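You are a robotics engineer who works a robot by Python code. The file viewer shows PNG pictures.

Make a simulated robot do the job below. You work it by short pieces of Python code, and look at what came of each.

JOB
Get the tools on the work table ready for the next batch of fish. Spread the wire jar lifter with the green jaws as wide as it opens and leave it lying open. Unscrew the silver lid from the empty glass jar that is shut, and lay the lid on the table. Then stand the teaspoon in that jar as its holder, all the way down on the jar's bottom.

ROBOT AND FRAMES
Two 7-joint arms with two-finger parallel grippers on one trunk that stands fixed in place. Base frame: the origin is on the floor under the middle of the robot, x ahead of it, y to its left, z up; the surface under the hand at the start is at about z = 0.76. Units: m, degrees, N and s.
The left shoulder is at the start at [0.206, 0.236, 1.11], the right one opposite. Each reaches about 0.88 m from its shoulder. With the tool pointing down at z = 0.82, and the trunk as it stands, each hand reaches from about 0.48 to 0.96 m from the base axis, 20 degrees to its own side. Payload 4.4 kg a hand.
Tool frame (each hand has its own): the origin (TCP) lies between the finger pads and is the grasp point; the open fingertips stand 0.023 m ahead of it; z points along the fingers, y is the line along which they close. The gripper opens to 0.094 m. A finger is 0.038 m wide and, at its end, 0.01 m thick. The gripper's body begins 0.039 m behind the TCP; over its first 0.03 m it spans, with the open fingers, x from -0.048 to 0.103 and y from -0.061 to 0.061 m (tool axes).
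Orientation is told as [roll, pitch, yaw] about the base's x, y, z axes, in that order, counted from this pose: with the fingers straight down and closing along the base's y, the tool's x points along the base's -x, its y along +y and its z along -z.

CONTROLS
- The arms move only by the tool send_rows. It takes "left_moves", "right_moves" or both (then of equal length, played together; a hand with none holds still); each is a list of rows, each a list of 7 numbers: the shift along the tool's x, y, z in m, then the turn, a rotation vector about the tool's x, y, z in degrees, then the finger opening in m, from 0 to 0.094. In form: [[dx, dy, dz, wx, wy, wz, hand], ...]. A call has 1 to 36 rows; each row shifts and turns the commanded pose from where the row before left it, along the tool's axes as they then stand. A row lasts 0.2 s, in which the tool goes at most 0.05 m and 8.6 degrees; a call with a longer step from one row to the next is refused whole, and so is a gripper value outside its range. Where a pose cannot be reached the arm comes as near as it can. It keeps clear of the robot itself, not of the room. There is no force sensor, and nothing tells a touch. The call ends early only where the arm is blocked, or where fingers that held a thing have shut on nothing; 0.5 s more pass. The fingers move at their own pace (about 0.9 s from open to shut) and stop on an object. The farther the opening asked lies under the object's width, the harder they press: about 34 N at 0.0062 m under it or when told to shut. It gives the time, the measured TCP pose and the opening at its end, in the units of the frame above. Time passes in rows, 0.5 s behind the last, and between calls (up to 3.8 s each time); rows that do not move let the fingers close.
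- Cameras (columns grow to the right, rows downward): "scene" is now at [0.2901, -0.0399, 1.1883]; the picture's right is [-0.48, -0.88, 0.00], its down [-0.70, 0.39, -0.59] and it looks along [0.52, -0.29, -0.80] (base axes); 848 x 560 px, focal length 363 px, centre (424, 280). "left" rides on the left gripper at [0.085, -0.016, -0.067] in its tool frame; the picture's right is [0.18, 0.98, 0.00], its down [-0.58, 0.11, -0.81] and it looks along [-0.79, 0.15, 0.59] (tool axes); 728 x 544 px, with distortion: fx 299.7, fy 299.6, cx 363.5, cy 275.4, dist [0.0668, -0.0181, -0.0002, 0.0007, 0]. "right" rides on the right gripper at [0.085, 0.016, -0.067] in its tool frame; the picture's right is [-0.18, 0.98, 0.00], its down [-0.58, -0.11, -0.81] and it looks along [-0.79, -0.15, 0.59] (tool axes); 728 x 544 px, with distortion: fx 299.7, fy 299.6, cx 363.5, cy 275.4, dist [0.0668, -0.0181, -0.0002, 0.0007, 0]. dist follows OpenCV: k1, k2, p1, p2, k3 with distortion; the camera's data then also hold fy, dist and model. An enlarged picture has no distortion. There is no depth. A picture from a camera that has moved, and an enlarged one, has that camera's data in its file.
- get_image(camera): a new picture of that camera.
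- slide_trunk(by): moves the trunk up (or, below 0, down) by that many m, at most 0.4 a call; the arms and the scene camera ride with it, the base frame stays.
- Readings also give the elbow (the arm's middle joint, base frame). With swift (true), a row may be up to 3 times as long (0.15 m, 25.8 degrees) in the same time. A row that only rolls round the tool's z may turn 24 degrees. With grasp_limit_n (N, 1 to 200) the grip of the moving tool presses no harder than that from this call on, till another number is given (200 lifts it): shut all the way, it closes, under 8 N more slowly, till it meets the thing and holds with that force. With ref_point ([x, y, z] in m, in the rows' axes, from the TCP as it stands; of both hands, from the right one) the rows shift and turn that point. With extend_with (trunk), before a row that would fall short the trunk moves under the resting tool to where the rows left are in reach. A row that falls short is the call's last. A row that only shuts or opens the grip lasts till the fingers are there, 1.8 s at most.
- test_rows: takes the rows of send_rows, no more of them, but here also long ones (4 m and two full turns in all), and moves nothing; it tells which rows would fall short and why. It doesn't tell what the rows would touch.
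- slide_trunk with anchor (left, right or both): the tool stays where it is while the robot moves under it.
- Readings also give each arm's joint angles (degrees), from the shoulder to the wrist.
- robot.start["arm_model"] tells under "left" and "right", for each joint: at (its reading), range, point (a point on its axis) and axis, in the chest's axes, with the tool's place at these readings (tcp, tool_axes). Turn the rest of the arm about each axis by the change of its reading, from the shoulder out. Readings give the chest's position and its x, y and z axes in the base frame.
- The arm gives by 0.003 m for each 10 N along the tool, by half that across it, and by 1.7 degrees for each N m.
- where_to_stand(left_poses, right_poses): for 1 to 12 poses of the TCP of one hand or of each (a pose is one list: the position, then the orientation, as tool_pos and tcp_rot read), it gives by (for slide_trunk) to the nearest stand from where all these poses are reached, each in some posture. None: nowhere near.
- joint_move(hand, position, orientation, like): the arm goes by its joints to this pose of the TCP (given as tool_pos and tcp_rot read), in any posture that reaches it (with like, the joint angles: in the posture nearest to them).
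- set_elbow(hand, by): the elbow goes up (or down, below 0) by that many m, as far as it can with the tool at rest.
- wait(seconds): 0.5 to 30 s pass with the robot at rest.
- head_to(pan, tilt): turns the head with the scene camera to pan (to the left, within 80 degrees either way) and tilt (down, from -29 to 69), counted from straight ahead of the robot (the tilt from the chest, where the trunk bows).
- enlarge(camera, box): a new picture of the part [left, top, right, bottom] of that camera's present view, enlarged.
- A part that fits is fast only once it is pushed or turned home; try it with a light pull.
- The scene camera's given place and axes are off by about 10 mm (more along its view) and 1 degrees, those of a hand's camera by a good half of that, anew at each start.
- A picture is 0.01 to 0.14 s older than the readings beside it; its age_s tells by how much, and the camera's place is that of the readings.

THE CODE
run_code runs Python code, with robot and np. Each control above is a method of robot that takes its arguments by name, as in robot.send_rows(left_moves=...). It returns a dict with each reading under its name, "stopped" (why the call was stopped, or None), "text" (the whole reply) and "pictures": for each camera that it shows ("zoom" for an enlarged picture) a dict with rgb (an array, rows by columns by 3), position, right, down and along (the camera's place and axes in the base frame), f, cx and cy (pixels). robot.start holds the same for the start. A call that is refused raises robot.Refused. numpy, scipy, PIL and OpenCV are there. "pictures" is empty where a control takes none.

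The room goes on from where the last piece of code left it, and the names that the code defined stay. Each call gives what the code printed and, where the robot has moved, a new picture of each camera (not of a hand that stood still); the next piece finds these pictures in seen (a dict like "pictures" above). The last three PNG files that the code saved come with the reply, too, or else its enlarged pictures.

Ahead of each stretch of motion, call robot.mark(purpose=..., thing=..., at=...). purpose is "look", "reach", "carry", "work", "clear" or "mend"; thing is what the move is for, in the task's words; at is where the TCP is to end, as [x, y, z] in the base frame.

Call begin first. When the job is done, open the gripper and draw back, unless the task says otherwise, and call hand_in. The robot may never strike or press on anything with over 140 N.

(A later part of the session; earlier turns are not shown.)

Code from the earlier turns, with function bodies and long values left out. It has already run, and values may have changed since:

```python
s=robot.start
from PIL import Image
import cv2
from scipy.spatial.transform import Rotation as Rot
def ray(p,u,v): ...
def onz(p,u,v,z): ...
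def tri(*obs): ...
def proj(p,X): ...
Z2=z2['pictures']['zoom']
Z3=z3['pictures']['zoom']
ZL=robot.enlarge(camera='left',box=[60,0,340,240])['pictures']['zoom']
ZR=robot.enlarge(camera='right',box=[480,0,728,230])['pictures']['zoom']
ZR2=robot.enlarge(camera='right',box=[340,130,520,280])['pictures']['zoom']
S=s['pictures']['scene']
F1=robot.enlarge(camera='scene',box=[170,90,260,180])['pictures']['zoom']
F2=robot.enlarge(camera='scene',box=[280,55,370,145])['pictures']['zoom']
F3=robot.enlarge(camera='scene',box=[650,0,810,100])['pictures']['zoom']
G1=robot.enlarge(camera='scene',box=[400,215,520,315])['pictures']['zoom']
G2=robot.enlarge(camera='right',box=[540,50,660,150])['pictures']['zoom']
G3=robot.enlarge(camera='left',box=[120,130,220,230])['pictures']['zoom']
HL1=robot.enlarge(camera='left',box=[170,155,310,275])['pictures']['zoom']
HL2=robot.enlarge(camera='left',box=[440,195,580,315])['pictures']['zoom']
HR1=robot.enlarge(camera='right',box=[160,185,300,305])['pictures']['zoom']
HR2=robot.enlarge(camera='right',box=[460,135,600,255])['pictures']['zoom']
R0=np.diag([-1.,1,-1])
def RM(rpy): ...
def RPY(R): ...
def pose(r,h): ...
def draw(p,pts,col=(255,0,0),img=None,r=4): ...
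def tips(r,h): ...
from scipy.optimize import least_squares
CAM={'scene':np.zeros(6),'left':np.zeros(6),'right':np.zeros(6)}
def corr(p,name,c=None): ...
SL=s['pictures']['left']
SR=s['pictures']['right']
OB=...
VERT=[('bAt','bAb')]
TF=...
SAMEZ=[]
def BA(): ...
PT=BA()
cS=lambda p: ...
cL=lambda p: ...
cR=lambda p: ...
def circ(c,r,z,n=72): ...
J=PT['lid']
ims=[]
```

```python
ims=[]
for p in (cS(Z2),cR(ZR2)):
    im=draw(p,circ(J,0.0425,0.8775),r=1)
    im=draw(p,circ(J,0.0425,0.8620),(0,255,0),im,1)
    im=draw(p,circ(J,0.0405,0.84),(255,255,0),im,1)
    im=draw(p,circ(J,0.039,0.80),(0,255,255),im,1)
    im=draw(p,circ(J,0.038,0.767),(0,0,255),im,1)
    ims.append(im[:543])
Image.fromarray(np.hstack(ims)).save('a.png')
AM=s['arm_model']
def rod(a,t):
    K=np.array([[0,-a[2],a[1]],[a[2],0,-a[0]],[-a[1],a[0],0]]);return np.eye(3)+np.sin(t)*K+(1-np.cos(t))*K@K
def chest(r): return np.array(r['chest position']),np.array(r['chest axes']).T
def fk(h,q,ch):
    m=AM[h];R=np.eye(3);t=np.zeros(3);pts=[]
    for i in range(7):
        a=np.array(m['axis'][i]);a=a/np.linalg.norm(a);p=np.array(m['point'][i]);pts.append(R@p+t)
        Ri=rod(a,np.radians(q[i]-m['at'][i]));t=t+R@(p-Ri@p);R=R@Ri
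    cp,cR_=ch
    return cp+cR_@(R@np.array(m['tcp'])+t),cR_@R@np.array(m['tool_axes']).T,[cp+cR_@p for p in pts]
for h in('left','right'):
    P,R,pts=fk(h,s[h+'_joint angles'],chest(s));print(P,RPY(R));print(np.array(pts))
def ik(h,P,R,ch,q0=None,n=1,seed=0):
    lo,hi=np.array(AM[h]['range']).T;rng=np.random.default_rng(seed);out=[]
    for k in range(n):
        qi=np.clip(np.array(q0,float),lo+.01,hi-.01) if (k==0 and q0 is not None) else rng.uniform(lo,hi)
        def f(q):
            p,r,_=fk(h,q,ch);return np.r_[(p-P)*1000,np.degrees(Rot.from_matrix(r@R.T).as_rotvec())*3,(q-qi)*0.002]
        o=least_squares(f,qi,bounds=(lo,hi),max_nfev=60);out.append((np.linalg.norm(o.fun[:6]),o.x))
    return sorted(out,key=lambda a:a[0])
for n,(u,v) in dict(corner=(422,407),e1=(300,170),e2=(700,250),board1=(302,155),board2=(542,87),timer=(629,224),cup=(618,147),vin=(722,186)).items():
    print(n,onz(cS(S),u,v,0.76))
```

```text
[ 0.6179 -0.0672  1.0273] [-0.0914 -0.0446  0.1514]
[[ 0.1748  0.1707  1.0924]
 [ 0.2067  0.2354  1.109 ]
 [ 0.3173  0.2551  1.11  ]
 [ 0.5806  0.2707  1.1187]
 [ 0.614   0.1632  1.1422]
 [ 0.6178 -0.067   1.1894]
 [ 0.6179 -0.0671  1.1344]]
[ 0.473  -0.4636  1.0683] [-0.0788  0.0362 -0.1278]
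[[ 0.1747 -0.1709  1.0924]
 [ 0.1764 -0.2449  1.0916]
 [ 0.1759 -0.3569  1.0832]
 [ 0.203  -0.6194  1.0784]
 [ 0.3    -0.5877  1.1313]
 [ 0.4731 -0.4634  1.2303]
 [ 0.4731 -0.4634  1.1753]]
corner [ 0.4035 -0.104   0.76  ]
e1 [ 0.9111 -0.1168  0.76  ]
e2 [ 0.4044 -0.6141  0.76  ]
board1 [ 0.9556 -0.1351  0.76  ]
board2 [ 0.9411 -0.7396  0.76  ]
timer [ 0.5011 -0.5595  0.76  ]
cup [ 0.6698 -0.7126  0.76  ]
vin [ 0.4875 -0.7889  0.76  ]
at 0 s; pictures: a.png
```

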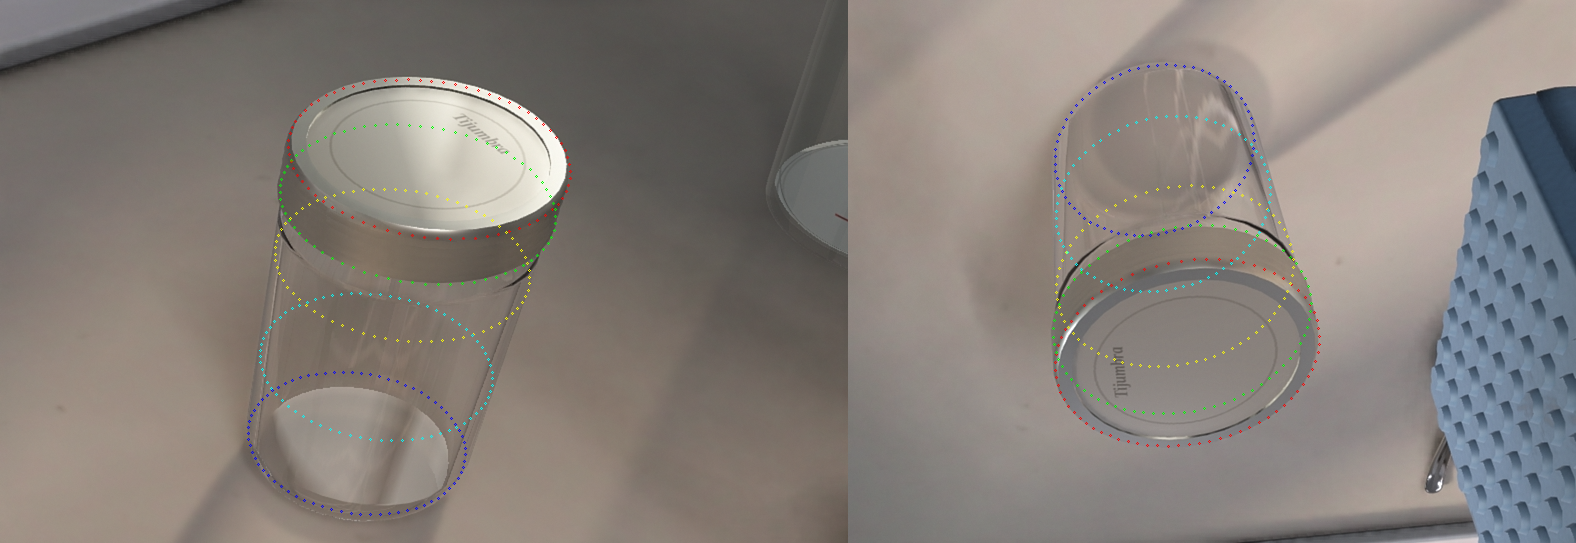

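```python
GG=robot.enlarge(camera='scene',box=[100,0,380,185])['pictures']['zoom']
def Rtool(z,x):
    z=np.array(z,float);z/=np.linalg.norm(z);x=np.array(x,float);x-=z*(x@z);x/=np.linalg.norm(x);return np.array([x,np.cross(z,x),z]).T
def side(yaw,tilt,camup=True):
    y,t=np.radians([yaw,tilt]);return Rtool([np.cos(y)*np.cos(t),np.sin(y)*np.cos(t),-np.sin(t)],[0,0,1 if camup else -1])
ch=chest(s)
for yaw in(-10,0,15,30):
    R=side(yaw,3);P=np.array([J[0],J[1],0.818])-0.013*R[:,2]
    print('yaw',yaw,robot.where_to_stand(right_poses=[list(P)+list(RPY(R))])['text'])
    for e,q in ik('right',P,R,ch,s['right_joint angles'],n=8):
        if e<1:print('  ',np.round(q),fk('right',q,ch)[2][3])
for p in ([0.63,-0.39,0.887],[0.6,-0.39,0.9],[0.58,-0.37,0.93],[0.6,-0.33,0.97],[0.46,-0.39,0.785],[0.8,-0.17,0.785],[0.655,-0.215,0.81]):
    print(p,robot.where_to_stand(left_poses=[p+[0,0,0]])['text'])
```

```text
yaw -10 by: 0.0
   [ 114.    2.  147.  117. -155.   96. -123.] [ 0.5551 -0.1229  1.0257]
   [-66. 139.  36. 111. 149.  84. 155.] [ 0.4157 -0.5175  1.1455]
   [  14.   40.    5.  117.  -30.  -30. -113.] [ 0.1506 -0.4836  0.8019]
   [  88.  -19.  111.  118. -139.   76.  -93.] [ 0.4421 -0.0578  0.8724]
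   [-62. 142.  31. 111. -29. -85. -22.] [ 0.4285 -0.5043  1.1527]
   [  31.   -4.   40.  118. -142.   36.  -39.] [ 0.2115 -0.2186  0.7156]
   [  25.    5.   30.  117. -152.   29.  -21.] [ 0.1801 -0.2795  0.7156]
   [ 51.  89. -67. 118. 137.  68. 130.] [ 0.3115 -0.5971  1.0522]
yaw 0 by: 0.0
   [ 113.    8.  146.  115. -164.  107. -125.] [ 0.5645 -0.1569  1.0262]
   [ 12.  52.   1. 115. -36. -22. -96.] [ 0.1538 -0.5346  0.8528]
   [-66. 136.  35. 109. 136.  77. 159.] [ 0.4018 -0.5291  1.1492]
   [ 12.  45.   6. 115. 157.  18.  65.] [ 0.1452 -0.5063  0.823 ]
   [  12.   48.    4.  115.  -30.  -20. -105.] [ 0.1487 -0.5199  0.8366]
   [ 65.  93. -85. 117. 127.  63. 142.] [ 0.3243 -0.5949  1.0872]
   [  81.  -16.  104.  116. -137.   85.  -88.] [ 0.4306 -0.0867  0.8412]
   [  18.   22.   22.  115. -142.   22.  -13.] [ 0.1494 -0.3869  0.7438]
yaw 15 by: 0.0
   [ 11.  53.   5. 109. -38.  -1. -92.] [ 0.1516 -0.544   0.8651]
   [ 11.  54.   5. 109. -56.  -1. -73.] [ 0.1521 -0.5454  0.8669]
   [  18.   25.   25.  110. -101.   31.  -49.] [ 0.1572 -0.4079  0.7525]
   [-66. 134.  33. 104. 117.  70. 168.] [ 0.3882 -0.5394  1.1526]
   [ 11.  53.   5. 109. 149.   1.  81.] [ 0.1515 -0.5437  0.8647]
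   [  63.  -10.   84.  111. -126.   89.  -77.] [ 0.3746 -0.1514  0.7742]
   [  81.   95. -106.  111.  108.   58.  160.] [ 0.3359 -0.5901  1.116 ]
   [  99.    1.  128.  111. -157.  115. -109.] [ 0.5302 -0.1479  0.9369]
yaw 30 by: 0.0
   [  77.   -2.  101.  104. -136.  115.  -87.] [ 0.4541 -0.1737  0.8265]
   [ 17.  39.  20. 103. -69.  35. -70.] [ 0.1631 -0.4802  0.798 ]
   [ 13.  52.   9. 102. -42.  22. -88.] [ 0.1621 -0.5397  0.8584]
   [ 24.  23.  33. 103. -87.  53. -64.] [ 0.193  -0.3936  0.745 ]
   [ 15.  43.  17. 103. 117. -31. 107.] [ 0.1606 -0.4995  0.8149]
   [ 16.  41.  18. 103. -65.  32. -72.] [ 0.1613 -0.4926  0.8086]
[0.63, -0.39, 0.887] by: None
[0.6, -0.39, 0.9] by: None
[0.58, -0.37, 0.93] by: None
[0.6, -0.33, 0.97] by: None
[0.46, -0.39, 0.785] by: None
[0.8, -0.17, 0.785] by: -0.1
[0.655, -0.215, 0.81] by: -0.1
at 0 s; pictures: scene, 030_zoom.png
```

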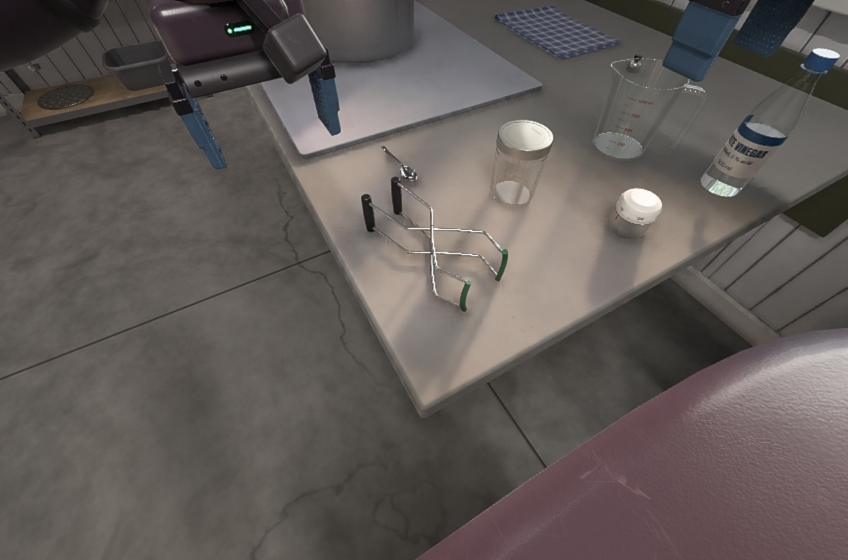

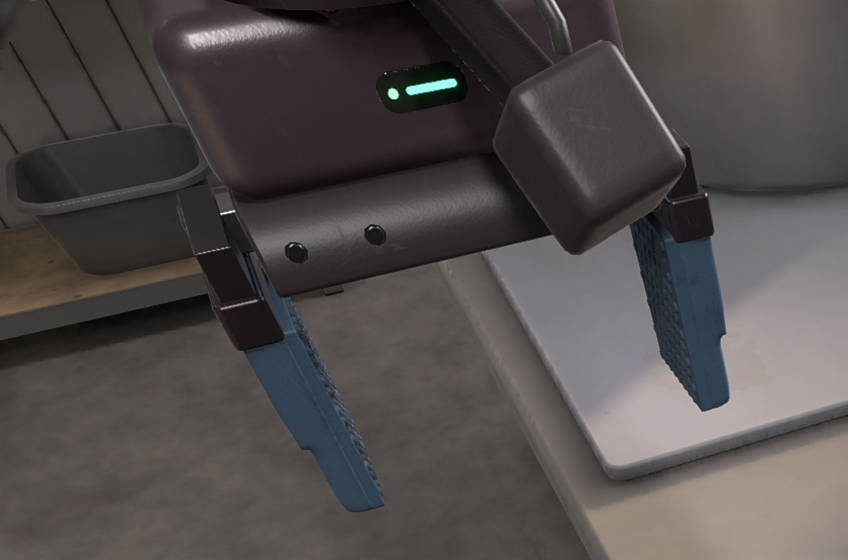

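```python
def torows(P0,R0_,poses):
    rows=[];P,R=P0,R0_
    for Pn,Rn,w in poses:
        rows.append([float(v) for v in np.r_[R.T@(Pn-P),np.degrees(Rot.from_matrix(R.T@Rn).as_rotvec()),w]]);P,R=Pn,Rn
    return rows
def Rz(a):return Rot.from_euler('z',a,degrees=True).as_matrix()
def Rx(a):return Rot.from_euler('x',a,degrees=True).as_matrix()
def Ry(a):return Rot.from_euler('y',a,degrees=True).as_matrix()
V=lambda *a:np.array(a,float)
Pr,Rr=pose(s,'right');Pl,Rl=pose(s,'left')
for sg in(1,-1):
    Rg=side(0,2);Pg=V(J[0],J[1],0.818)-0.013*Rg[:,2]
    ps=[]
    for t in np.linspace(0,1,5)[1:]:
        ps.append((Pr+(Pg+V(-.07,0,.06)-Pr)*t,Ry(-88*t)@R0@Rz(sg*180*t),.094))
    ps+=[(Pg+V(-.06,0,0),Rg,.094),(Pg,Rg,.094)]
    o=robot.test_rows(right_moves=torows(Pr,Rr,ps));print(sg,o['text']);print(o.keys())
```

```text
1 every row is in reach
dict_keys(['stopped', 'text', 'every row is in reach', 'pictures'])
-1 every row is in reach
dict_keys(['stopped', 'text', 'every row is in reach', 'pictures'])
at 0 s; pictures: scene
```

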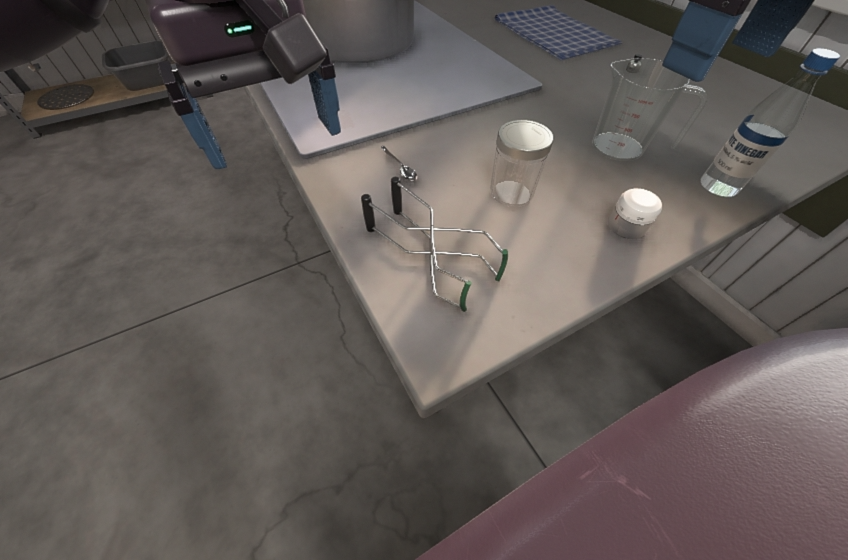

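```python
def plan_tw(H,tilt,a0,a1,off=0.013,up=0.068,yawR=0,pitch=0):
    Rg=side(yawR,pitch);Pg=V(J[0],J[1],0.818)-off*Rg[:,2]
    T=Rx(-tilt);ax=T[:,2]
    rp=[(Pr+(Pg+V(-.07,0,.06)-Pr)*t,Ry(-88*t)@R0@Rz(180*t),.094) for t in(.5,1)]+[(Pg,Rg,.081),(H-off*(T@Rg)[:,2],T@Rg,.081)]
    Lr=lambda a:T@Rz(a)@R0
    lp=[(Pl,Rl,.094),(Pl,Rl,.094),(Pl,Rz(a0/2)@R0,.094),(H+ax*.15,Lr(a0),.094),(H+ax*up,Lr(a0),.094),(H+ax*up,Lr(a0),.084)]
    for a in np.arange(a0+20,a1+1,20): lp.append((H+ax*up,Lr(a),.084))
    rp+=[rp[-1]]*(len(lp)-len(rp))
    return robot.test_rows(left_moves=torows(Pl,Rl,lp),right_moves=torows(Pr,Rr,rp))['text']
print(plan_tw(V(.64,-.37,.90),40,-180,80))
print(plan_tw(V(.64,-.37,.90),40,0,80,up=0.03))
print(plan_tw(V(.64,-.37,.90),40,0,80,off=0.005))
print(plan_tw(V(.64,-.37,.90),40,0,200,up=0.1))
```

```text
every row is in reach
every row is in reach
every row is in reach
left hand would fall short: row 13, 14, 15, 16 (row 13: joint 5, 7 at its end (1 is at the shoulder); short by 0.002 m and 14.0 degrees; another posture of the arm reaches the last pose; with extend_with the robot looks for a place from which the rows are in reach)
at 0 s; pictures: scene
```

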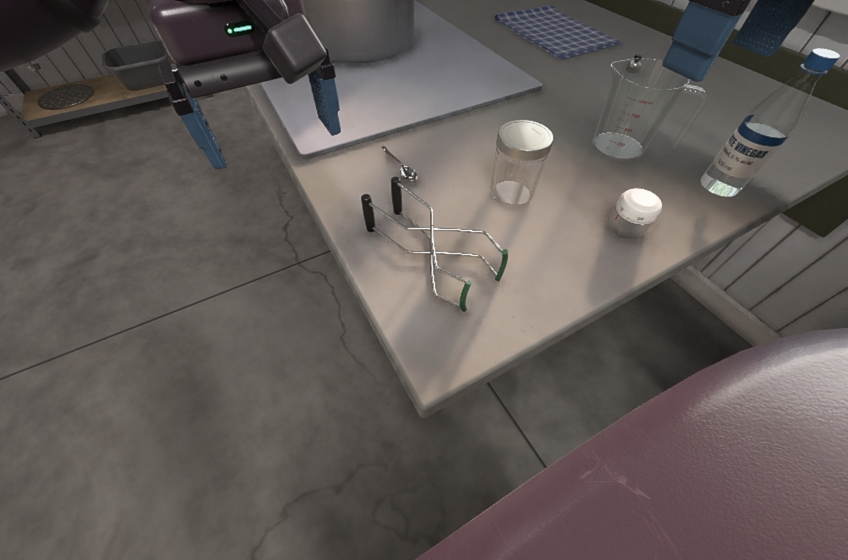

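```python
L6=lambda P,R:[float(v) for v in np.r_[P,RPY(R)]]
Rg=side(0,2);Pg=V(J[0],J[1],0.818)-0.013*Rg[:,2]
rp=[L6(Pg,Rg),L6(Pg+V(-.075,0,0),Rg),L6(V(.91,-.29,.783),Rz(180)@R0),L6(V(.66,-.43,.9),side(0,15))]
lp=[L6(V(.655,-.215,.815),Rz(15)@R0),L6(V(.8,-.185,.784),R0),L6(V(.64,-.37,.90)+Rx(-40)[:,2]*.068,Rx(-40)@R0)]
print(robot.where_to_stand(right_poses=rp)['text'],robot.where_to_stand(left_poses=lp)['text'])
for t in (5,10,15):
    print(t,robot.where_to_stand(right_poses=[L6(V(.91,-.29,.785),Ry(t)@Rz(180)@R0)])['text'])
piv=PT['pivt'][:2];hA=PT['hA'][:2];hB=PT['hB'][:2]
ang=lambda v:np.degrees(np.arctan2(v[1],v[0]))
print(ang(hA-piv),ang(hB-piv),np.linalg.norm(hA-piv),np.linalg.norm(hB-piv))
am=(ang(hA-piv)+ang(hB-piv))/2
for n in('hA','hB','bAt','bBt','jft','jnt','gft'):print(n,Rz(-am)@(PT[n]-np.r_[piv,0]))
```

```text
by: -0.1 by: -0.1
5 by: None
10 by: None
15 by: None
30.183105851037535 -0.029495363586473068 0.11521828802079352 0.11554303509247671
hA [0.1112 0.03   0.8307]
hB [ 0.1116 -0.0301  0.8301]
bAt [0.0277 0.026  0.8218]
bBt [ 0.0276 -0.0259  0.8267]
jft [-0.0572 -0.049   0.8238]
jnt [-0.0581  0.0492  0.828 ]
gft [-0.1027 -0.0368  0.8282]
at 0 s; pictures: scene
```

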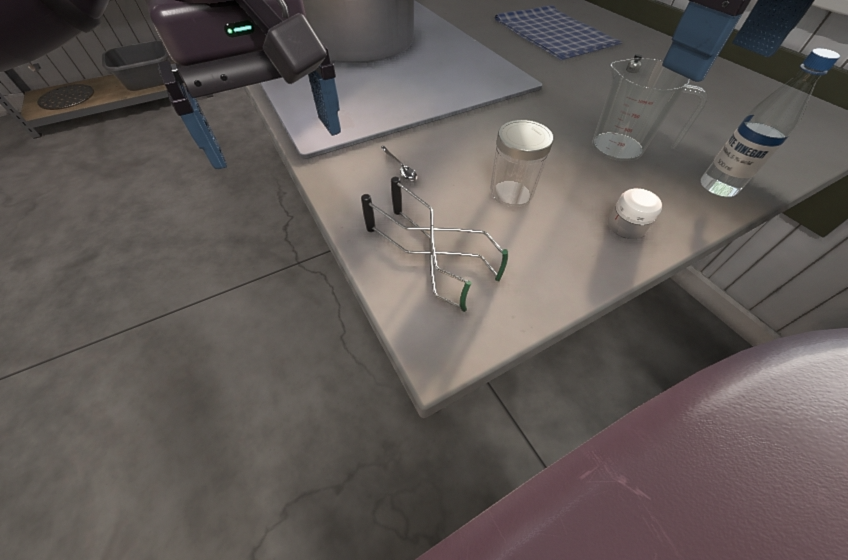

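```python
RLf=Rz(am);Plift=np.r_[piv,0]+RLf@V(0.077,0,0.815)
robot.mark(purpose='reach',thing='wire jar lifter',at=[float(v) for v in Plift])
r=robot.slide_trunk(by=-0.108);print(r['text'])
```

```text
time_s: 1.9
left_tool_pos: [0.6155, -0.0672, 0.9217]
left_tcp_rot: [-0.2, -0.2, 0.3]
left_width: 0.0942
left_joint angles: [126.6, 34.0, -51.7, 110.6, 88.1, -115.2, 102.0]
left_elbow: [0.6476, 0.2425, 0.9348]
right_tool_pos: [0.4712, -0.4636, 0.9636]
right_tcp_rot: [0.0, -0.1, 0.0]
right_width: 0.094
right_joint angles: [-5.5, 79.5, 85.2, 132.5, 107.8, -115.2, 35.6]
right_elbow: [0.2042, -0.6213, 0.9671]
trunk travel left (down, up): [-0.003, 0.385]
chest position: [0.2276, -0.0004, 0.9978]
chest axes: [[0.6492, -0.0001, -0.7606], [0.0, 1.0, -0.0001], [0.7606, 0.0, 0.6492]]
head pan, tilt: [-28.8, 53.6]
at 2 s; pictures: scene, right, left
```

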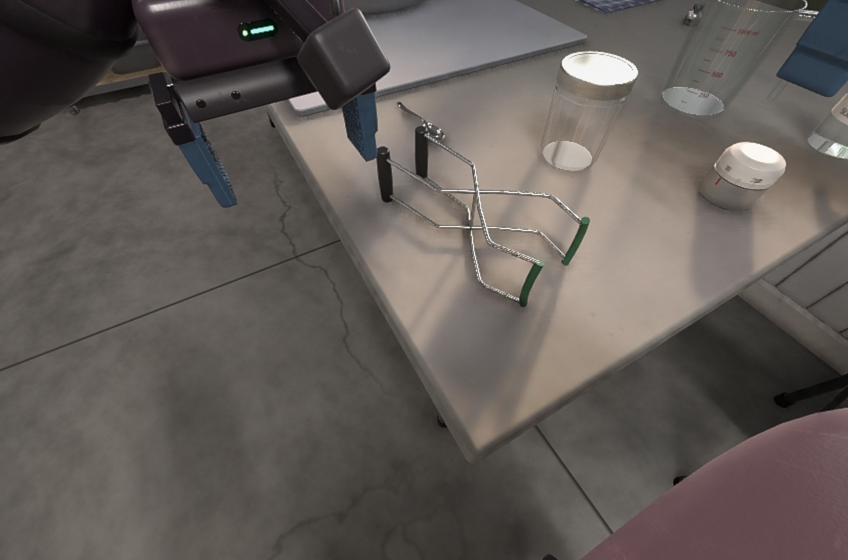

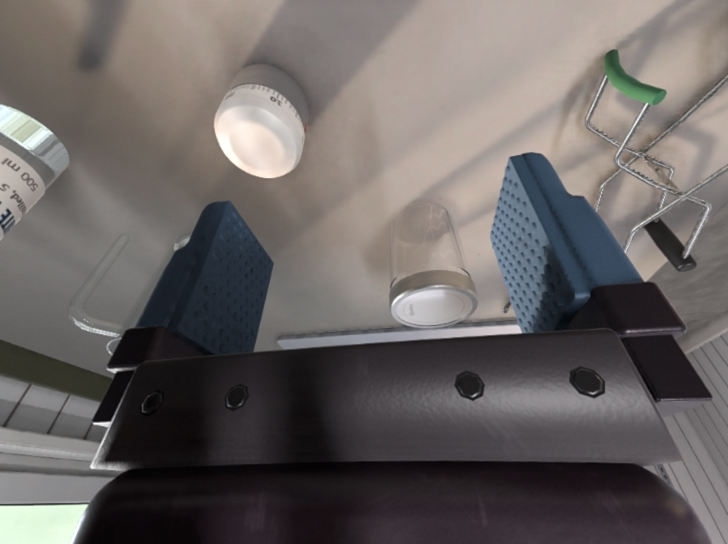

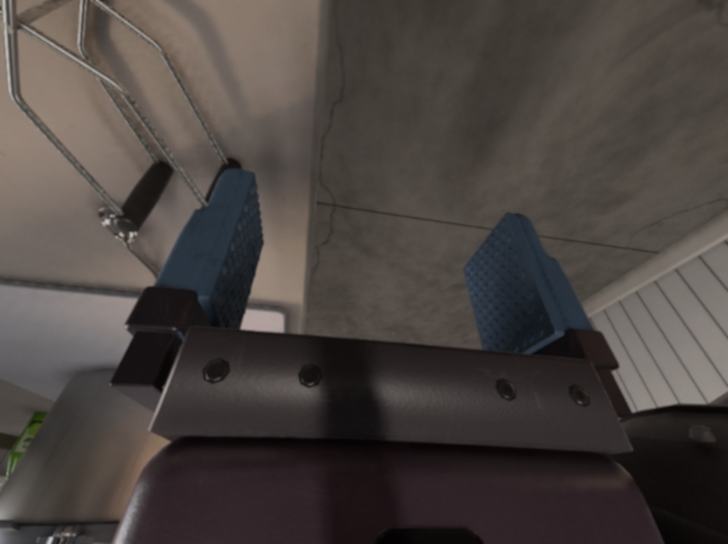

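```python
from scipy.spatial.transform import Slerp
from scipy.ndimage import gaussian_filter1d
CMD={h:(*pose(r,h),r[h+'_width']) for h in('left','right')}
def dense(start,wps,step,ang,smooth):
    ps=[start]+list(wps);D=[]
    for (P0,Ra,w0),(P1,Rb,w1) in zip(ps[:-1],ps[1:]):
        rv=Rot.from_matrix(Ra.T@Rb).as_rotvec()
        n=max(1,int(np.ceil(20*max(np.linalg.norm(P1-P0)/step,np.degrees(np.linalg.norm(rv))/ang))))
        for t in np.arange(1,n+1)/n:D.append((P0+(P1-P0)*t,Ra@Rot.from_rotvec(rv*t).as_matrix(),w0+(w1-w0)*t))
    D=[start]+D
    if smooth and len(wps)>1:
        pad=int(smooth*20*3);D=[D[0]]*pad+D+[D[-1]]*pad
        Q=Rot.from_matrix(np.array([d[1] for d in D])).as_quat()
        for i in range(1,len(Q)):
            if Q[i]@Q[i-1]<0:Q[i]*=-1
        g=lambda A:gaussian_filter1d(np.array(A),smooth*20,axis=0,mode='nearest',truncate=3)
        D2=list(zip(g([d[0] for d in D]),Rot.from_quat(g(Q)).as_matrix(),g([d[2] for d in D])))
        D=[D[0]]+D2[pad//2:len(D2)-pad//2]+[D[-1]]
    return D
def path(start,wps,step=0.025,ang=7,smooth=0.6,n=None):
    D=dense(start,wps,step,ang,smooth);m=int(np.ceil((len(D)-1)/20));n=max(m,n or 0)
    return [D[int(round(k*(len(D)-1)/n))] for k in range(1,n+1)]
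def mkrows(left=None,right=None):
    n=max(len(left or []),len(right or []));kw={}
    for h,p in(('left',left),('right',right)):
        if p:
            p=[(a,b,float(np.clip(w,0,.094))) for a,b,w in p];kw[h+'_moves']=torows(*CMD[h][:2],p+[p[-1]]*(n-len(p)))
    return kw
def test(left=None,right=None): return robot.test_rows(**mkrows(left,right))['text']
def err(h):
    P,R=pose(r,h);return (P-CMD[h][0])*1000,np.degrees(Rot.from_matrix(R@CMD[h][1].T).as_rotvec())
def show():
    print('t',r['time_s'],'stopped',r['stopped'],'chest',r['chest position'])
    for h in('left','right'):
        e=err(h);print(h,r[h+'_tool_pos'],r[h+'_tcp_rot'],'w',r[h+'_width'],'err mm',np.round(e[0],1),'deg',np.round(e[1],1),'\n   q',r[h+'_joint angles'],'elbow',r[h+'_elbow'])
def go(left=None,right=None,quiet=False,**kw):
    global r
    r=robot.send_rows(**mkrows(left,right),**kw)
    for h,p in(('left',left),('right',right)):
        if p:CMD[h]=p[-1]
    if r['stopped']:print(r['text'])
    if not quiet:show()
    return r
RL1=RLf@R0
p=path(CMD['left'],[(Plift+V(-.008,.025,.075),RL1,.02),(Plift+V(0,0,.05),RL1,.013)])
print(test(left=p+[(Plift,RL1,.013)]))
go(left=p)
```

```text
every row is in reach
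t 4.1 stopped None chest [0.2278, -0.0006, 0.9971]
left [0.6766, -0.2098, 0.8641] [0.3, 0.0, 15.0] w 0.0145 err mm [ 1.2 -0.4 -0.9] deg [ 0.3  0.1 -0.1] 
   q [139.8, 19.7, -73.1, 78.7, 88.4, -95.9, 104.2] elbow [0.6394, 0.1337, 0.9891]
right [0.4731, -0.4624, 0.9616] [-0.1, 0.2, 0.0] w 0.094 err mm [ 1.9  1.2 -2. ] deg [-0.1  0.3  0. ] 
   q [-5.4, 79.5, 85.3, 132.5, 107.9, -115.3, 35.7] elbow [0.2045, -0.6234, 0.9675]
at 4 s; pictures: scene, left
```

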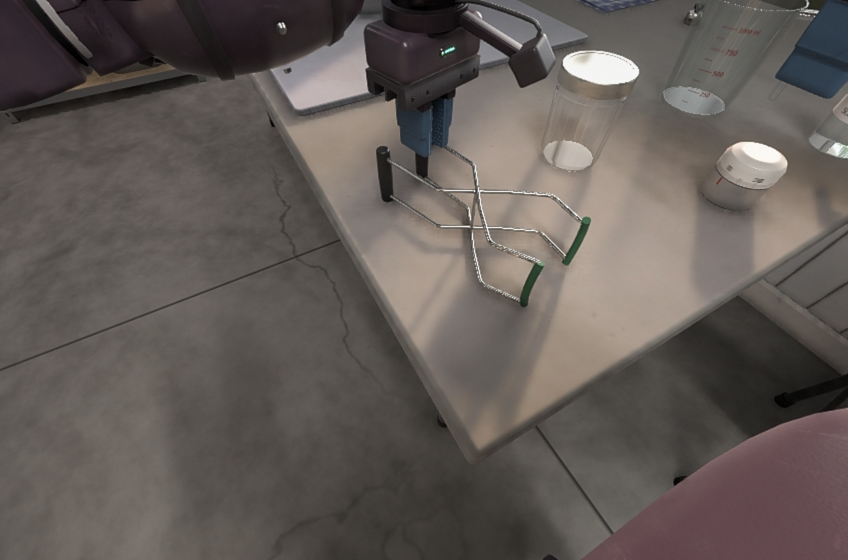

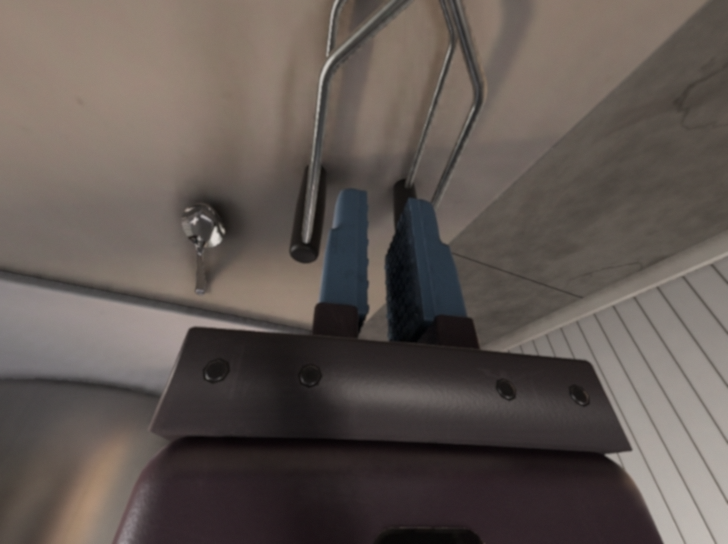

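```python
L2=seen['left'];S2=seen['scene']
for n in('hB','bAt','bBt','speck','spE','spN'):print(n,proj(cL(L2),PT[n]))
for n in('hA','pivt','gft','lid'):print(n,proj(cS(S2),PT[n]))
L2a=robot.enlarge(camera='left',box=[150,190,260,305])['pictures']['zoom']
L2b=robot.enlarge(camera='left',box=[40,40,500,290])['pictures']['zoom']
S2a=robot.enlarge(camera='scene',box=[330,0,660,200])['pictures']['zoom']
```

```text
hB [304.4439 253.937 ]
bAt [483.0448  94.1792]
bBt [327.0389  67.9224]
speck [ 81.8399 100.0862]
spE [200.8732 292.8158]
spN [203.3499 248.58  ]
hA [383.3836 149.6955]
pivt [478.1137 187.2759]
gft [587.971  221.2161]
lid [601.1858  67.6634]
at 4 s; pictures: 062_zoom.png, 063_zoom.png, 064_zoom.png
```

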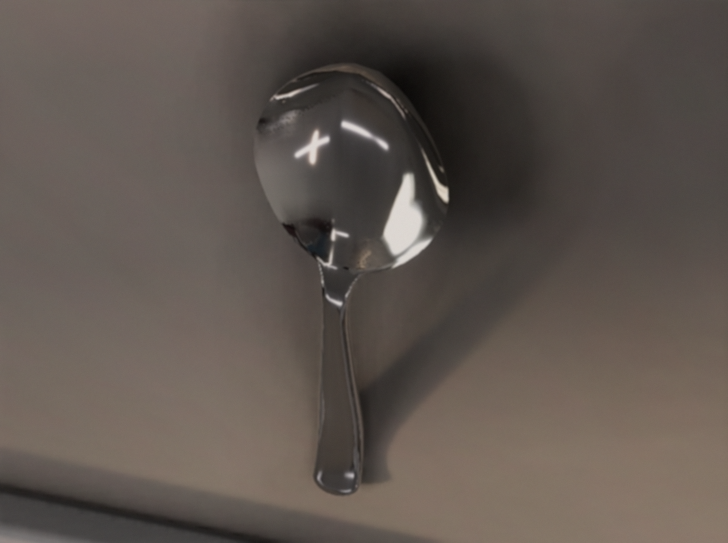

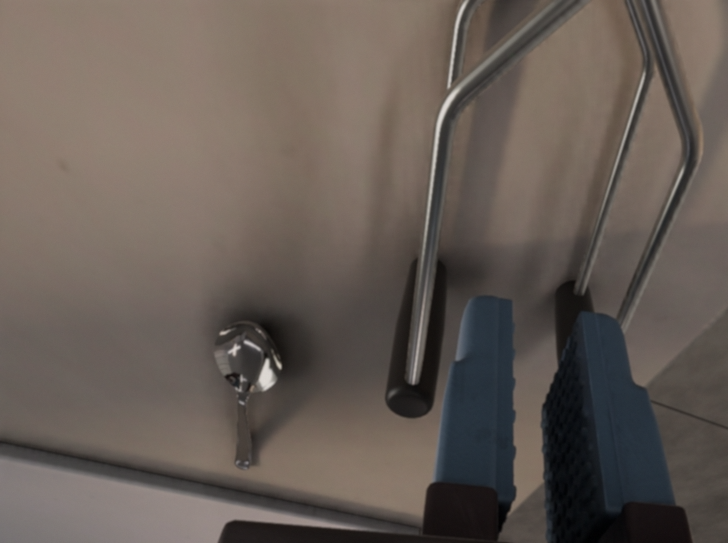

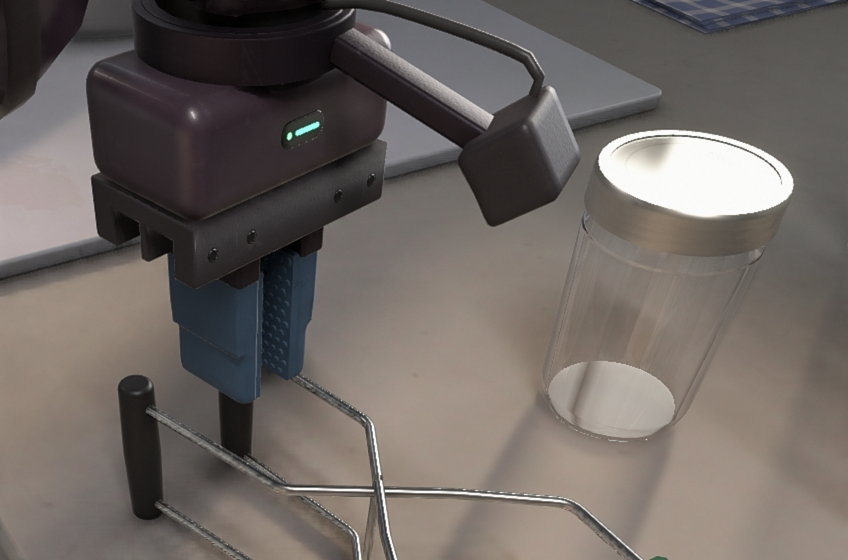

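```python
r2=r
def sync(h):CMD[h]=(*pose(r,h),CMD[h][2])
sync('left');sync('right')
go(left=path(CMD['left'],[(Plift,RL1,.013)],step=0.015))
robot.mark(purpose='work',thing='wire jar lifter',at=[float(v) for v in Plift])
go(left=[(Plift,RL1,w) for w in np.linspace(.018,.062,12)],grasp_limit_n=15)
```

```text
t 5.3 stopped None chest [0.228, -0.0006, 0.9968]
left [0.6751, -0.2082, 0.8142] [0.3, 0.0, 15.0] w 0.0145 err mm [-0.3  1.2 -0.8] deg [ 0.3  0.1 -0.1] 
   q [136.4, 19.3, -76.1, 79.4, 85.6, -92.2, 104.5] elbow [0.6401, 0.136, 0.9641]
right [0.4733, -0.4624, 0.9614] [-0.1, 0.2, 0.0] w 0.094 err mm [ 0.2  0.  -0.2] deg [0. 0. 0.] 
   q [-5.4, 79.5, 85.4, 132.5, 108.0, -115.4, 35.8] elbow [0.2045, -0.6234, 0.9675]
t 8.5 stopped None chest [0.2279, -0.0006, 0.9969]
left [0.6752, -0.2078, 0.8145] [0.0, 0.4, 15.0] w 0.0594 err mm [-0.2  1.6 -0.5] deg [-0.1  0.4 -0.1] 
   q [136.2, 19.5, -75.8, 79.5, 85.6, -92.0, 104.5] elbow [0.6415, 0.1371, 0.9661]
right [0.4731, -0.4624, 0.9614] [-0.1, 0.2, 0.0] w 0.094 err mm [ 0.   0.  -0.2] deg [0. 0. 0.] 
   q [-5.4, 79.5, 85.4, 132.5, 108.0, -115.4, 35.8] elbow [0.2045, -0.6234, 0.9675]
at 9 s; pictures: scene, left
```

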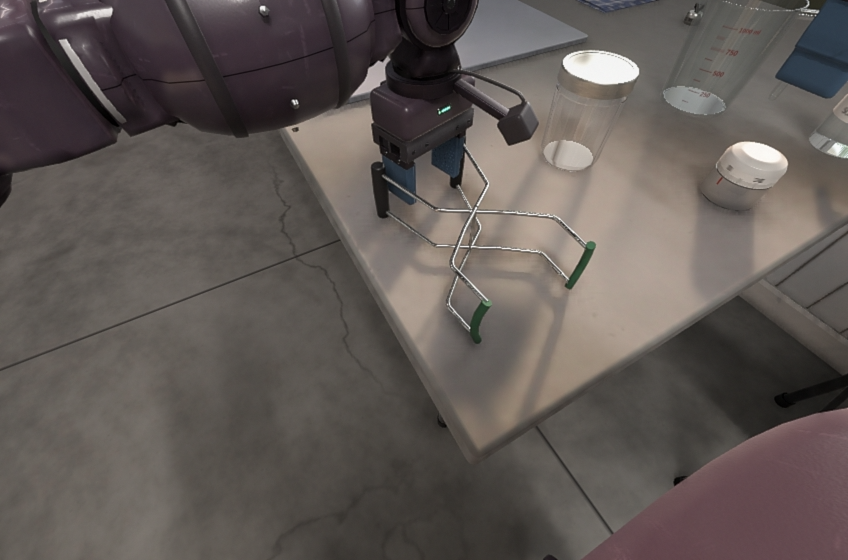

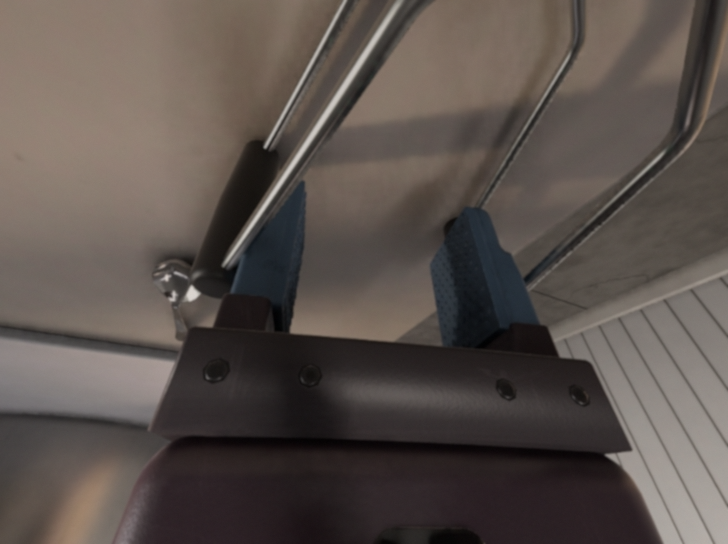

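```python
A1=robot.enlarge(camera='scene',box=[330,130,630,350])['pictures']['zoom']
print({k:v for k,v in robot.get_image(camera='left').items() if k!='pictures'})
```

```text
{'stopped': None, 'text': 'taken', 'taken': ''}
at 9 s; pictures: 068_zoom.png
```

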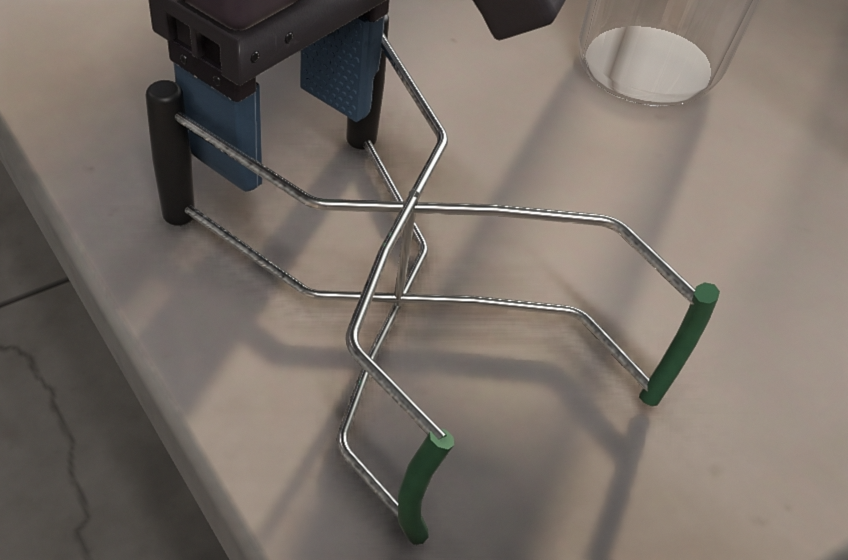

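```python
def lifter(p,pv,jf,jn,ha=None,hb=None):
    p=cS(p);a=onz(p,*pv,0.828);f=onz(p,*jf,0.828);n=onz(p,*jn,0.828)
    print('pivot',a,'jaw far',f,'near',n,'gap',np.linalg.norm(f-n),'angles',ang(f-a)%360,ang(n-a)%360,'spread',(ang(f-a)-ang(n-a))%360)
    for h in(ha,hb):
        if h:x=onz(p,*h,.8305);print(' handle',x,ang(x-a),np.linalg.norm(x-a))
    return a
lifter(G1,(266,60),(677,205),(471,379))
a=lifter(A1,(414,195),(706,292),(440,440),(163,89))
P,R=pose(r,'left');print(R.T@(a-P))
print(onz(cS(A1),0,110,.76),onz(cS(A1),262,555,.76))
```

```text
pivot [ 0.6015 -0.2294  0.828 ] jaw far [ 0.5117 -0.2918  0.828 ] near [ 0.4924 -0.22    0.828 ] gap 0.07431189835954348 angles 214.75482850015769 175.06124594701458 spread 39.693582553143074
pivot [ 0.5781 -0.2113  0.828 ] jaw far [ 0.4885 -0.2726  0.828 ] near [ 0.4831 -0.1569  0.828 ] gap 0.11584031071424275 angles 214.36570236269205 150.18930760031893 spread 64.17639476237309
 handle [ 0.6791 -0.1543  0.8305] 29.419116488265686 0.1159997599649245
[ 0.0948  0.0217 -0.0128]
[ 0.7951 -0.1065  0.76  ] [ 0.5049 -0.1056  0.76  ]
at 9 s; pictures: none, as the robot has not moved
```

```python
sync('left')
Pm=V(0.680,-0.208,0.815);Rm=Rz(3)@R0
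robot.mark(purpose='work',thing='wire jar lifter',at=[0.680,-0.214,0.815])
p=path(CMD['left'],[(Pm,Rm,.062)],ang=4.5)
p+=[(Pm+V(0,-0.006*t,0),Rm,.062+.014*t) for t in np.linspace(0,1,5)[1:]]
p+=[p[-1]]*2
go(left=p)
A2=robot.enlarge(camera='scene',box=[330,130,630,350])['pictures']['zoom']
```

```text
t 10.4 stopped None chest [0.2279, -0.0006, 0.9969]
left [0.6797, -0.2153, 0.8142] [0.1, -0.1, 3.0] w 0.0647 err mm [-0.3 -1.3 -0.8] deg [ 0.1 -0.1  0. ] 
   q [136.5, 18.4, -75.8, 77.4, 85.2, -92.1, 91.4] elbow [0.6414, 0.1322, 0.9685]
right [0.4731, -0.4624, 0.9614] [-0.1, 0.2, 0.0] w 0.094 err mm [ 0.   0.  -0.2] deg [0. 0. 0.] 
   q [-5.4, 79.5, 85.4, 132.5, 108.0, -115.4, 35.8] elbow [0.2045, -0.6234, 0.9675]
at 11 s; pictures: scene, left, 071_zoom.png
```

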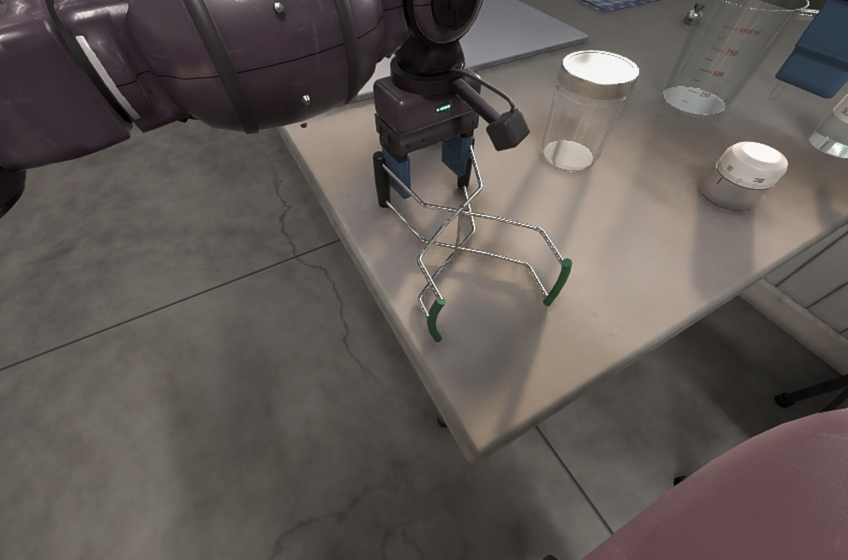

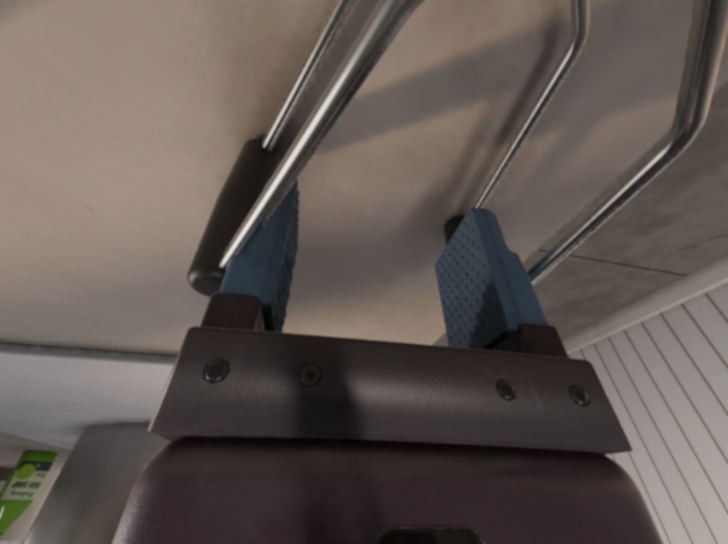

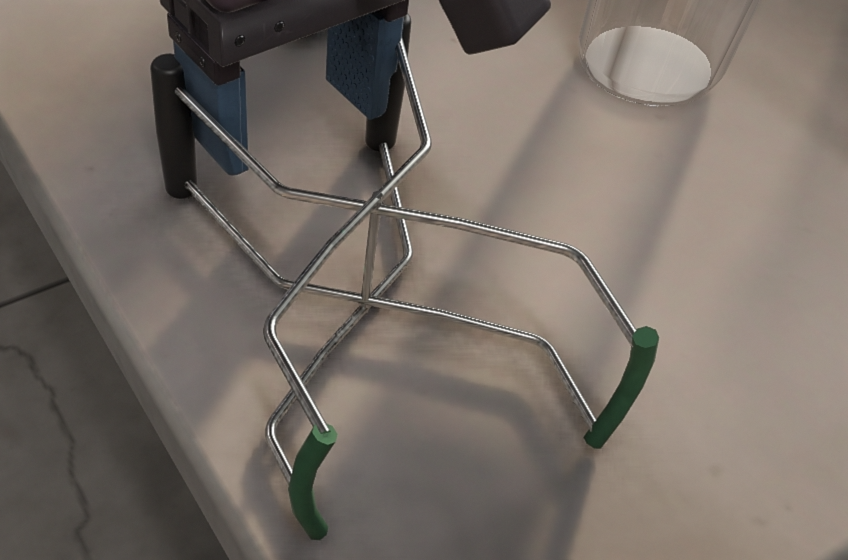

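```python
a=lifter(A2,(378,196),(646,337),(324,434),(165,63))
P,R=pose(r,'left');print(R.T@(a-P))
print(onz(cS(A2),318,532,.762),onz(cS(A2),594,440,.765),onz(cS(A2),179,190,.76),onz(cS(A2),381,144,.76))
print(onz(cS(A1),418,538,.762),onz(cS(A1),649,398,.765),onz(cS(A1),177,217,.76),onz(cS(A1),362,142,.76))
```

```text
pivot [ 0.5842 -0.1991  0.828 ] jaw far [ 0.4834 -0.2405  0.828 ] near [ 0.5022 -0.1268  0.828 ] gap 0.1152121825666435 angles 202.29713783719595 138.5921930578942 spread 63.70494477930174
 handle [ 0.695  -0.1626  0.8305] 18.25389725881999 0.11664292504969796
[ 0.0945  0.0212 -0.0139]
[ 0.5021 -0.1274  0.762 ] [ 0.483  -0.2403  0.765 ] [ 0.6944 -0.1623  0.76  ] [ 0.6759 -0.2668  0.76  ]
[ 0.4824 -0.1581  0.762 ] [ 0.4879 -0.2729  0.765 ] [ 0.6779 -0.1534  0.76  ] [ 0.6819 -0.2592  0.76  ]
at 11 s; pictures: none, as the robot has not moved
```

```python
Pn=V(.6926,-.2045,.815);Rn=Rz(25)@R0
robot.mark(purpose='carry',thing='wire jar lifter',at=[float(v) for v in Pn])
go(left=path((Pm+V(0,-.006,0),Rm,.069),[(Pn,Rn,.069)],ang=4))
A3=robot.enlarge(camera='scene',box=[330,130,630,350])['pictures']['zoom']
robot.mark(purpose='clear',thing='wire jar lifter',at=[.6926,-.2045,.885])
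go(left=[(Pn,Rn,.058),(Pn,Rn,.05),(Pn,Rn,.032)]+path((Pn,Rn,.032),[(Pn+V(0,0,.07),Rn,.032)],step=.018))
A4=robot.enlarge(camera='scene',box=[330,110,630,330])['pictures']['zoom']
```

```text
t 12.1 stopped None chest [0.228, -0.0006, 0.9966]
left [0.6927, -0.2069, 0.8145] [-0.1, 0.0, 24.8] w 0.0636 err mm [ 0.1 -2.4 -0.5] deg [-0.1 -0.  -0.2] 
   q [136.2, 19.6, -75.5, 76.9, 85.0, -92.2, 111.5] elbow [0.6404, 0.1392, 0.9645]
right [0.4731, -0.4624, 0.9614] [-0.1, 0.2, 0.0] w 0.094 err mm [ 0.   0.  -0.2] deg [0. 0. 0.] 
   q [-5.4, 79.5, 85.4, 132.5, 108.0, -115.4, 35.8] elbow [0.2067, -0.6196, 0.9668]
t 15.6 stopped None chest [0.2278, -0.0006, 0.9969]
left [0.6924, -0.206, 0.8859] [-0.1, 0.1, 25.0] w 0.0318 err mm [-0.2 -1.5  0.9] deg [-0.1  0.   0. ] 
   q [141.5, 20.4, -72.1, 76.5, 89.5, -96.8, 111.7] elbow [0.6404, 0.1375, 1.0031]
right [0.4731, -0.4624, 0.9613] [-0.1, 0.2, 0.0] w 0.094 err mm [ 0.   0.  -0.3] deg [0. 0. 0.] 
   q [-5.4, 79.5, 85.3, 132.5, 107.9, -115.3, 35.7] elbow [0.2056, -0.6159, 0.9684]
at 16 s; pictures: scene, left, 074_zoom.png, 076_zoom.png
```

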